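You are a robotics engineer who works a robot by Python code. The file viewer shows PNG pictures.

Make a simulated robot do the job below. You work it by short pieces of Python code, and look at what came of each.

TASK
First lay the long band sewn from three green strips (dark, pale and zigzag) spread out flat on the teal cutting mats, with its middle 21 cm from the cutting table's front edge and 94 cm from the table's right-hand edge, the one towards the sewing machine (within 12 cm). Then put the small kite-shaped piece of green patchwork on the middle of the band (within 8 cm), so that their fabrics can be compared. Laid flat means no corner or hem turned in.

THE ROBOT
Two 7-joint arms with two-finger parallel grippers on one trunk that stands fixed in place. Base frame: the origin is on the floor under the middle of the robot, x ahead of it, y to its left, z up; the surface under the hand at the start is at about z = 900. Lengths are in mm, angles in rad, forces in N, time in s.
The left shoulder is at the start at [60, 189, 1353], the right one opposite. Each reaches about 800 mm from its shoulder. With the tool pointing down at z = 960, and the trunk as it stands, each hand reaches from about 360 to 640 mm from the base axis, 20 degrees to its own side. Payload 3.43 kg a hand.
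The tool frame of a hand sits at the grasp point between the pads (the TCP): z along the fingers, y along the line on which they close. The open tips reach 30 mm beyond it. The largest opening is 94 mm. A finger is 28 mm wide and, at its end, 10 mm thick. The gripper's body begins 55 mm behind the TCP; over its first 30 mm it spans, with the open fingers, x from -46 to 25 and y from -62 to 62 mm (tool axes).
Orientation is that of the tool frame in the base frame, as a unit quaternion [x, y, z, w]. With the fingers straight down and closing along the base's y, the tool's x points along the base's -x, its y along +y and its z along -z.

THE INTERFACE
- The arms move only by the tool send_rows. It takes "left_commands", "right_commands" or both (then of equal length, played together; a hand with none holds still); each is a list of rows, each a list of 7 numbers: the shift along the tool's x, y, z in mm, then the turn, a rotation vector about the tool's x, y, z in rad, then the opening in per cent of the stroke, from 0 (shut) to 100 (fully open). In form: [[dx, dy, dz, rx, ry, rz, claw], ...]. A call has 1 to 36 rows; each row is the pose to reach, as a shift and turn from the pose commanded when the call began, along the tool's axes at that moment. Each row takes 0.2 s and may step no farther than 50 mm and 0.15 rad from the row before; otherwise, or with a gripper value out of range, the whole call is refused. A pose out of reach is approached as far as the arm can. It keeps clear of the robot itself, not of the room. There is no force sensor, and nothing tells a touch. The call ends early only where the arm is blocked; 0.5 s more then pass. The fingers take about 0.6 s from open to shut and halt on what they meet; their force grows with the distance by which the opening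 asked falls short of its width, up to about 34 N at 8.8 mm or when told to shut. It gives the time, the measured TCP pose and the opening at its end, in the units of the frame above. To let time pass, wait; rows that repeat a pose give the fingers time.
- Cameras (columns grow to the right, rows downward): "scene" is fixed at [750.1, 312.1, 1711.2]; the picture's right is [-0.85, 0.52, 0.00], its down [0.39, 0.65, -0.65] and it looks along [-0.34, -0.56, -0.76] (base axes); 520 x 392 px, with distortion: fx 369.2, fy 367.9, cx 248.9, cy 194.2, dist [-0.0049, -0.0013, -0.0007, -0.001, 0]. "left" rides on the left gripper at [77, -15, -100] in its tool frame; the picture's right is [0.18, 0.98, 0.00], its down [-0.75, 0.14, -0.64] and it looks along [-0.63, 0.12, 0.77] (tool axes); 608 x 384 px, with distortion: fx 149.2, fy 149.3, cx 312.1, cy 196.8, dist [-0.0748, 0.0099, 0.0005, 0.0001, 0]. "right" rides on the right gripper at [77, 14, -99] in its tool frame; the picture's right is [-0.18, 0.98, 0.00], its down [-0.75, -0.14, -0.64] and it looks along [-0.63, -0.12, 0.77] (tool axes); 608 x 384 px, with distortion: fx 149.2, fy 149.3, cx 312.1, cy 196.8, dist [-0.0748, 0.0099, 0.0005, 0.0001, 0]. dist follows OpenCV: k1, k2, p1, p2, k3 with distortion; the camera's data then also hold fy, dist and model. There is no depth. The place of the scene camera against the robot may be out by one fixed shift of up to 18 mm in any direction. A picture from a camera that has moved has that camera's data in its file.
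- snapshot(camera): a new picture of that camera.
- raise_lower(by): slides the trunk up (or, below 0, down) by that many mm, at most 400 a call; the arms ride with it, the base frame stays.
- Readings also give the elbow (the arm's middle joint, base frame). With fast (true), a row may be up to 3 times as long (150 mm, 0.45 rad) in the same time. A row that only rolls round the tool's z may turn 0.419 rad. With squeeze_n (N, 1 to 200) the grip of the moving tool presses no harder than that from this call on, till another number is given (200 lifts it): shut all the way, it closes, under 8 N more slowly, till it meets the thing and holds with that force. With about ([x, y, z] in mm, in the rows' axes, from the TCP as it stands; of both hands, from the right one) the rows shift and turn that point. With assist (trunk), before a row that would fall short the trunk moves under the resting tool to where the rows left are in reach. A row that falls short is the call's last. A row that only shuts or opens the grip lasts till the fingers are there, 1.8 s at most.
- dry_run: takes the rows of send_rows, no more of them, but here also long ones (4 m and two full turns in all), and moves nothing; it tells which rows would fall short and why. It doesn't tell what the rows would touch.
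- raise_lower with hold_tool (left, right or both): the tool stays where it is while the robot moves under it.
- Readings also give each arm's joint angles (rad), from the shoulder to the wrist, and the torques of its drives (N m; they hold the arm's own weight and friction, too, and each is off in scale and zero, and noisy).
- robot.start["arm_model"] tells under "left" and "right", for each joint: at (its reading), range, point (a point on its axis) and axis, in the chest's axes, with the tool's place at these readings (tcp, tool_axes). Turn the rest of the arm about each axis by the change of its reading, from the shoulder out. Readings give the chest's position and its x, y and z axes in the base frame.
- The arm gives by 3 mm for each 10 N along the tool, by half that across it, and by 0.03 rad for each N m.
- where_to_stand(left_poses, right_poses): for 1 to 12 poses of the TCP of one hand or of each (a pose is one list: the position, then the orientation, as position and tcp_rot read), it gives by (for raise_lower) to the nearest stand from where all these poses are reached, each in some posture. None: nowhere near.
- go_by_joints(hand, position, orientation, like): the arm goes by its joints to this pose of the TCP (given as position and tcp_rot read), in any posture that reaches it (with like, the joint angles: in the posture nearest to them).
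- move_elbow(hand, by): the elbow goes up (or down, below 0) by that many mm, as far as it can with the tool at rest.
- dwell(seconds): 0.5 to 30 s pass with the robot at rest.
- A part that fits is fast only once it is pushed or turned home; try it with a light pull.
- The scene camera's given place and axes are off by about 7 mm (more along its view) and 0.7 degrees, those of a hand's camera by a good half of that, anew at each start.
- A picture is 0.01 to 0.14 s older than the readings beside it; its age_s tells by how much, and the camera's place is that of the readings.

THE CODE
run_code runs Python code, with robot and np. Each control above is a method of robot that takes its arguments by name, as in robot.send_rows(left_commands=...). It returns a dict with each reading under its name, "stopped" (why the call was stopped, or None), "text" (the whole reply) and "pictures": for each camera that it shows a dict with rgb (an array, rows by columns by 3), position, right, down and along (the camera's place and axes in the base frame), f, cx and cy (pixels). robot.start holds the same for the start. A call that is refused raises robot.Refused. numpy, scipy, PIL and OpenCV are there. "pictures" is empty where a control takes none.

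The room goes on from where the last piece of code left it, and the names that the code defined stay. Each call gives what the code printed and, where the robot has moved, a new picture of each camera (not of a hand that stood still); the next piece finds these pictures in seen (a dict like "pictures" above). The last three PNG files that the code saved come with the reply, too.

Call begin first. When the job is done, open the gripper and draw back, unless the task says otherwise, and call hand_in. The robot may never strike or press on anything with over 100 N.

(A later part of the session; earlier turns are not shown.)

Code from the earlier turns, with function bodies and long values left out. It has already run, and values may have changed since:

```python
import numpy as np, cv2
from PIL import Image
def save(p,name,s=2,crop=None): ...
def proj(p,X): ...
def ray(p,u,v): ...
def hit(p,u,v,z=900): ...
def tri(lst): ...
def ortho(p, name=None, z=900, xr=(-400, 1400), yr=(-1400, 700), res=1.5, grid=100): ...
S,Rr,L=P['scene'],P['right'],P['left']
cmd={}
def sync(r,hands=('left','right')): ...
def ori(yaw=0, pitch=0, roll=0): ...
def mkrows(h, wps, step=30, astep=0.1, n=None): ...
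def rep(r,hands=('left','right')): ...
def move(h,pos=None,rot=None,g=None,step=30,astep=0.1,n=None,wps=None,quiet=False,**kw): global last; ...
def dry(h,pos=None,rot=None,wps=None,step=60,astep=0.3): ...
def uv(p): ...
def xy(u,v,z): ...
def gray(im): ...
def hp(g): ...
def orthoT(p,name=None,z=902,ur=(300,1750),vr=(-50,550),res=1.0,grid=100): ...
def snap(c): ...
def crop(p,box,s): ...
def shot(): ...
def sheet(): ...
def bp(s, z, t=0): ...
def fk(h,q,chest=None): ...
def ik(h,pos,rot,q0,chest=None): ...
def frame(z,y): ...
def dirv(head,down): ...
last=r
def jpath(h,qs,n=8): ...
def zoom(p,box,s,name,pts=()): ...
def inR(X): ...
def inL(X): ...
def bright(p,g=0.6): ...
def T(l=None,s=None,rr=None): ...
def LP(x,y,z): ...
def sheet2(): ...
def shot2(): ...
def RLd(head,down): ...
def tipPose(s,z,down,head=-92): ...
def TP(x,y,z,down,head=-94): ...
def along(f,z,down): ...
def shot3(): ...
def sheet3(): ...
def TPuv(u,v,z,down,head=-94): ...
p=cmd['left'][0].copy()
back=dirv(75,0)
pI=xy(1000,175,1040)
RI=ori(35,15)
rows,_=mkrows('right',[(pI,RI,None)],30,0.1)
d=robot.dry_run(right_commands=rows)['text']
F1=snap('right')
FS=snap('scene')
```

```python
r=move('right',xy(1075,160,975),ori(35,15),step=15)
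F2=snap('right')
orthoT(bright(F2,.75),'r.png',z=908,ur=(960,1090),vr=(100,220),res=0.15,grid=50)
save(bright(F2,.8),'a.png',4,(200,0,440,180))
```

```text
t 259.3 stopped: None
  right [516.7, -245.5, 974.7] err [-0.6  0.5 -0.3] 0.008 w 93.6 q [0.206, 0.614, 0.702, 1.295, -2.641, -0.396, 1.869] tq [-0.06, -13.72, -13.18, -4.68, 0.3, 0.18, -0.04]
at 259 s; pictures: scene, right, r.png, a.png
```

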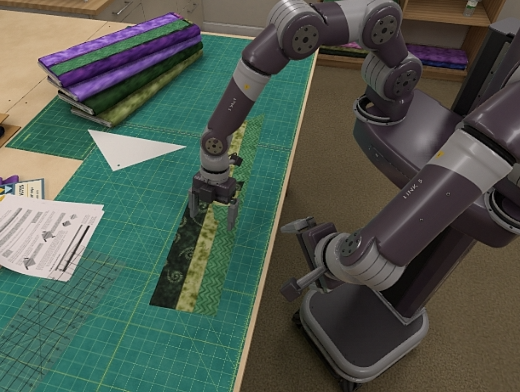

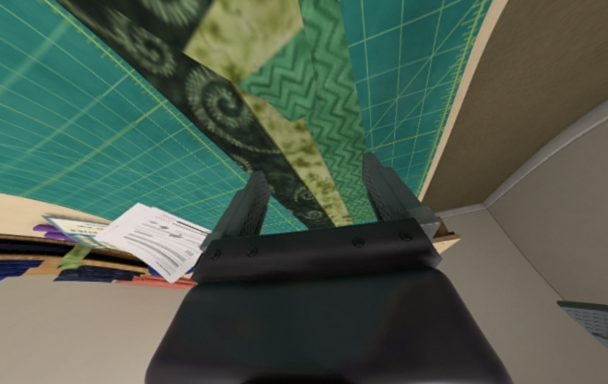

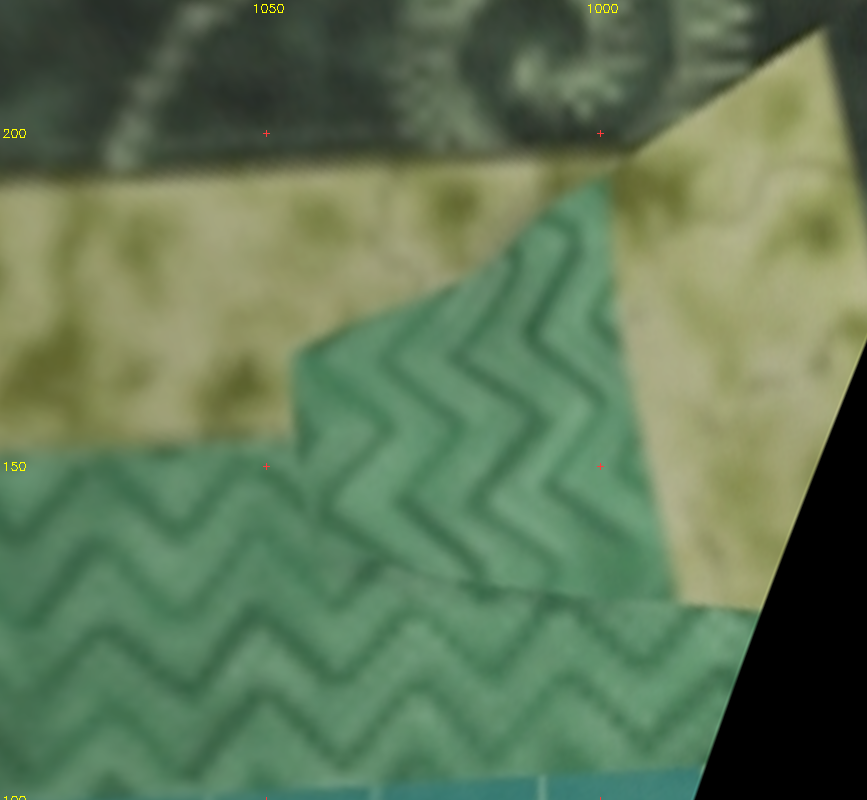

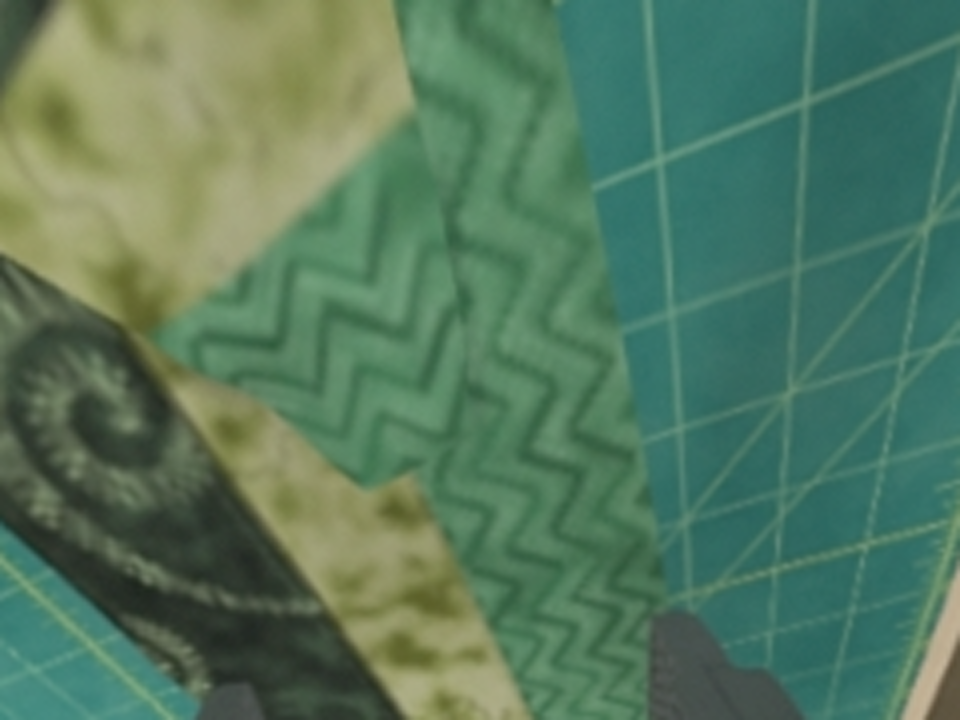

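```python
r=move('right',wps=[(xy(1000,160,1050),None,None),(xy(640,150,1040),ori(20,12),None)],step=25,astep=0.08)
F3=snap('right')
r=move('right',xy(590,150,1040),ori(20,12),step=25)
F4=snap('right')
orthoT(bright(F4,.8),'r.png',z=907,ur=(480,800),vr=(60,320),res=0.35,grid=50)
pE=np.array([200,-420,1190.]); 
dry('right',pE,ori(10,20),step=40,astep=0.1)
r=move('right',pE,ori(10,20),step=25,astep=0.08)
robot.dwell(seconds=2)
FS=snap('scene')
kw=dict(z=902,ur=(300,1600),vr=(-20,650),res=1.0,grid=100)
Image.fromarray(np.vstack([orthoT(S,**kw),orthoT(FS,**kw)])).save('s.png')
rep(last)
```

```text
t 263.8 stopped: None
  right [200.4, -545.1, 1042.3] err [-2.2  1.4  2.3] 0.003 w 93.6 q [1.311, 0.339, 0.714, 1.518, -2.779, -0.62, 1.18] tq [-0.44, -11.96, -12.95, -3.95, 0.16, -0.09, 0.07]
t 264.8 stopped: None
  right [166.8, -582.7, 1042.1] err [-0.5 -0.8  2.1] 0.003 w 93.6 q [1.412, 0.431, 0.66, 1.415, -2.82, -0.698, 1.126] tq [-0.44, -12.76, -13.22, -4.44, 0.18, -0.08, 0.05]
every row is in reach
t 267.5 stopped: None
  right [200.2, -419.9, 1191.3] err [0.2 0.1 1.3] 0.007 w 93.6 q [1.286, -0.246, 0.548, 2.084, -2.642, -0.78, 1.316] tq [0.49, -4.55, -9.32, -4.48, 0.35, -0.42, 0.09]
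t 267.5 stopped: None
  left [470.3, 42.8, 1132.3] err [0.3 2.8 2.3] 0.002 w 93.8 q [-0.054, 0.492, 0.365, 1.585, -2.285, -0.92, -0.632] tq [-0.54, -13.14, -7.24, -6.04, 0.48, -0.08, -0.06]
  right [200.2, -419.9, 1191.3] err [0.2 0.1 1.3] 0.007 w 93.6 q [1.286, -0.246, 0.548, 2.084, -2.642, -0.78, 1.316] tq [0.49, -4.55, -9.32, -4.48, 0.35, -0.42, 0.09]
at 269 s; pictures: scene, right, r.png, s.png
```

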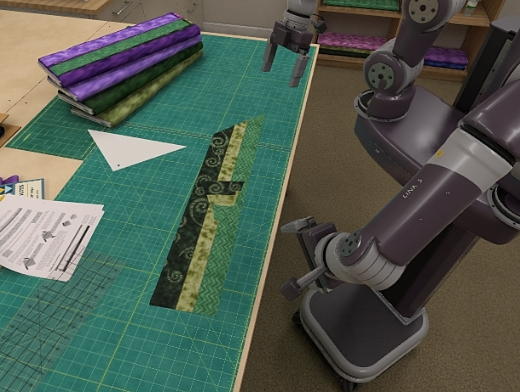

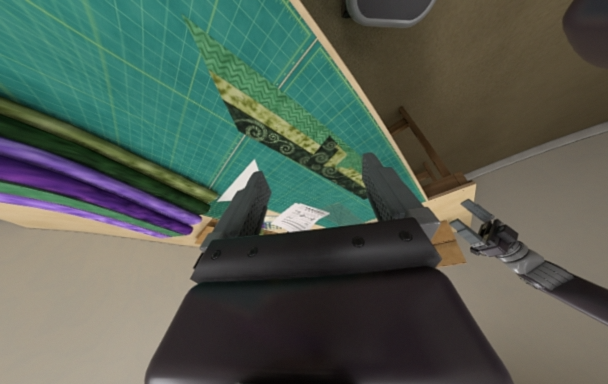

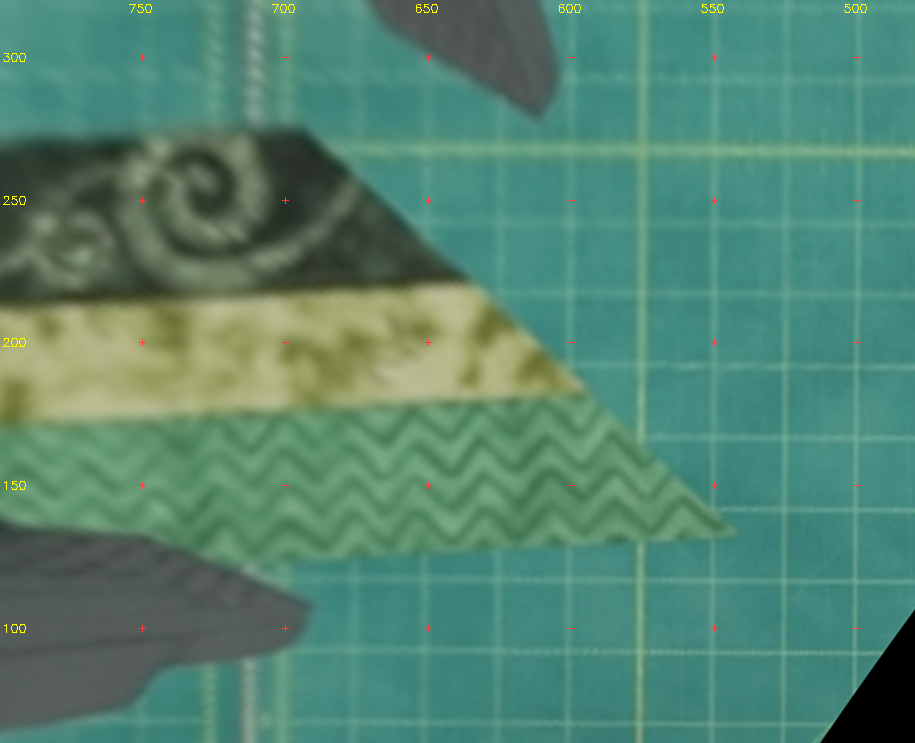

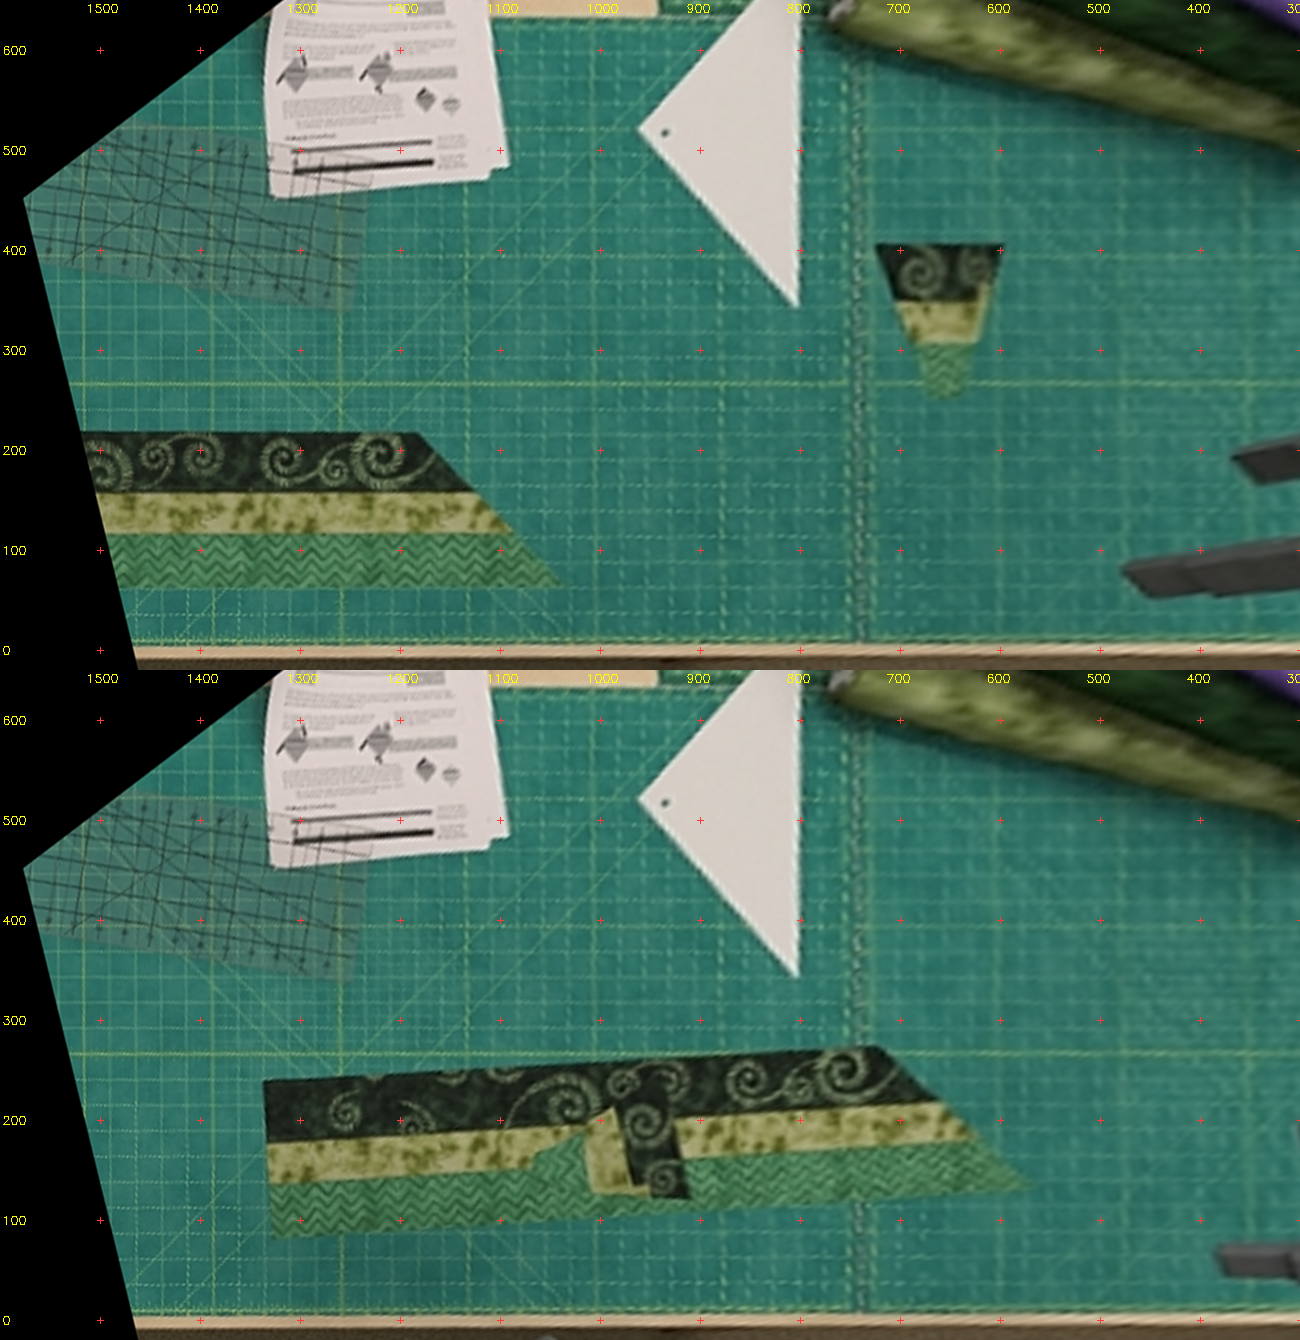

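Request:
hand_in()

```text
Handed in.
```

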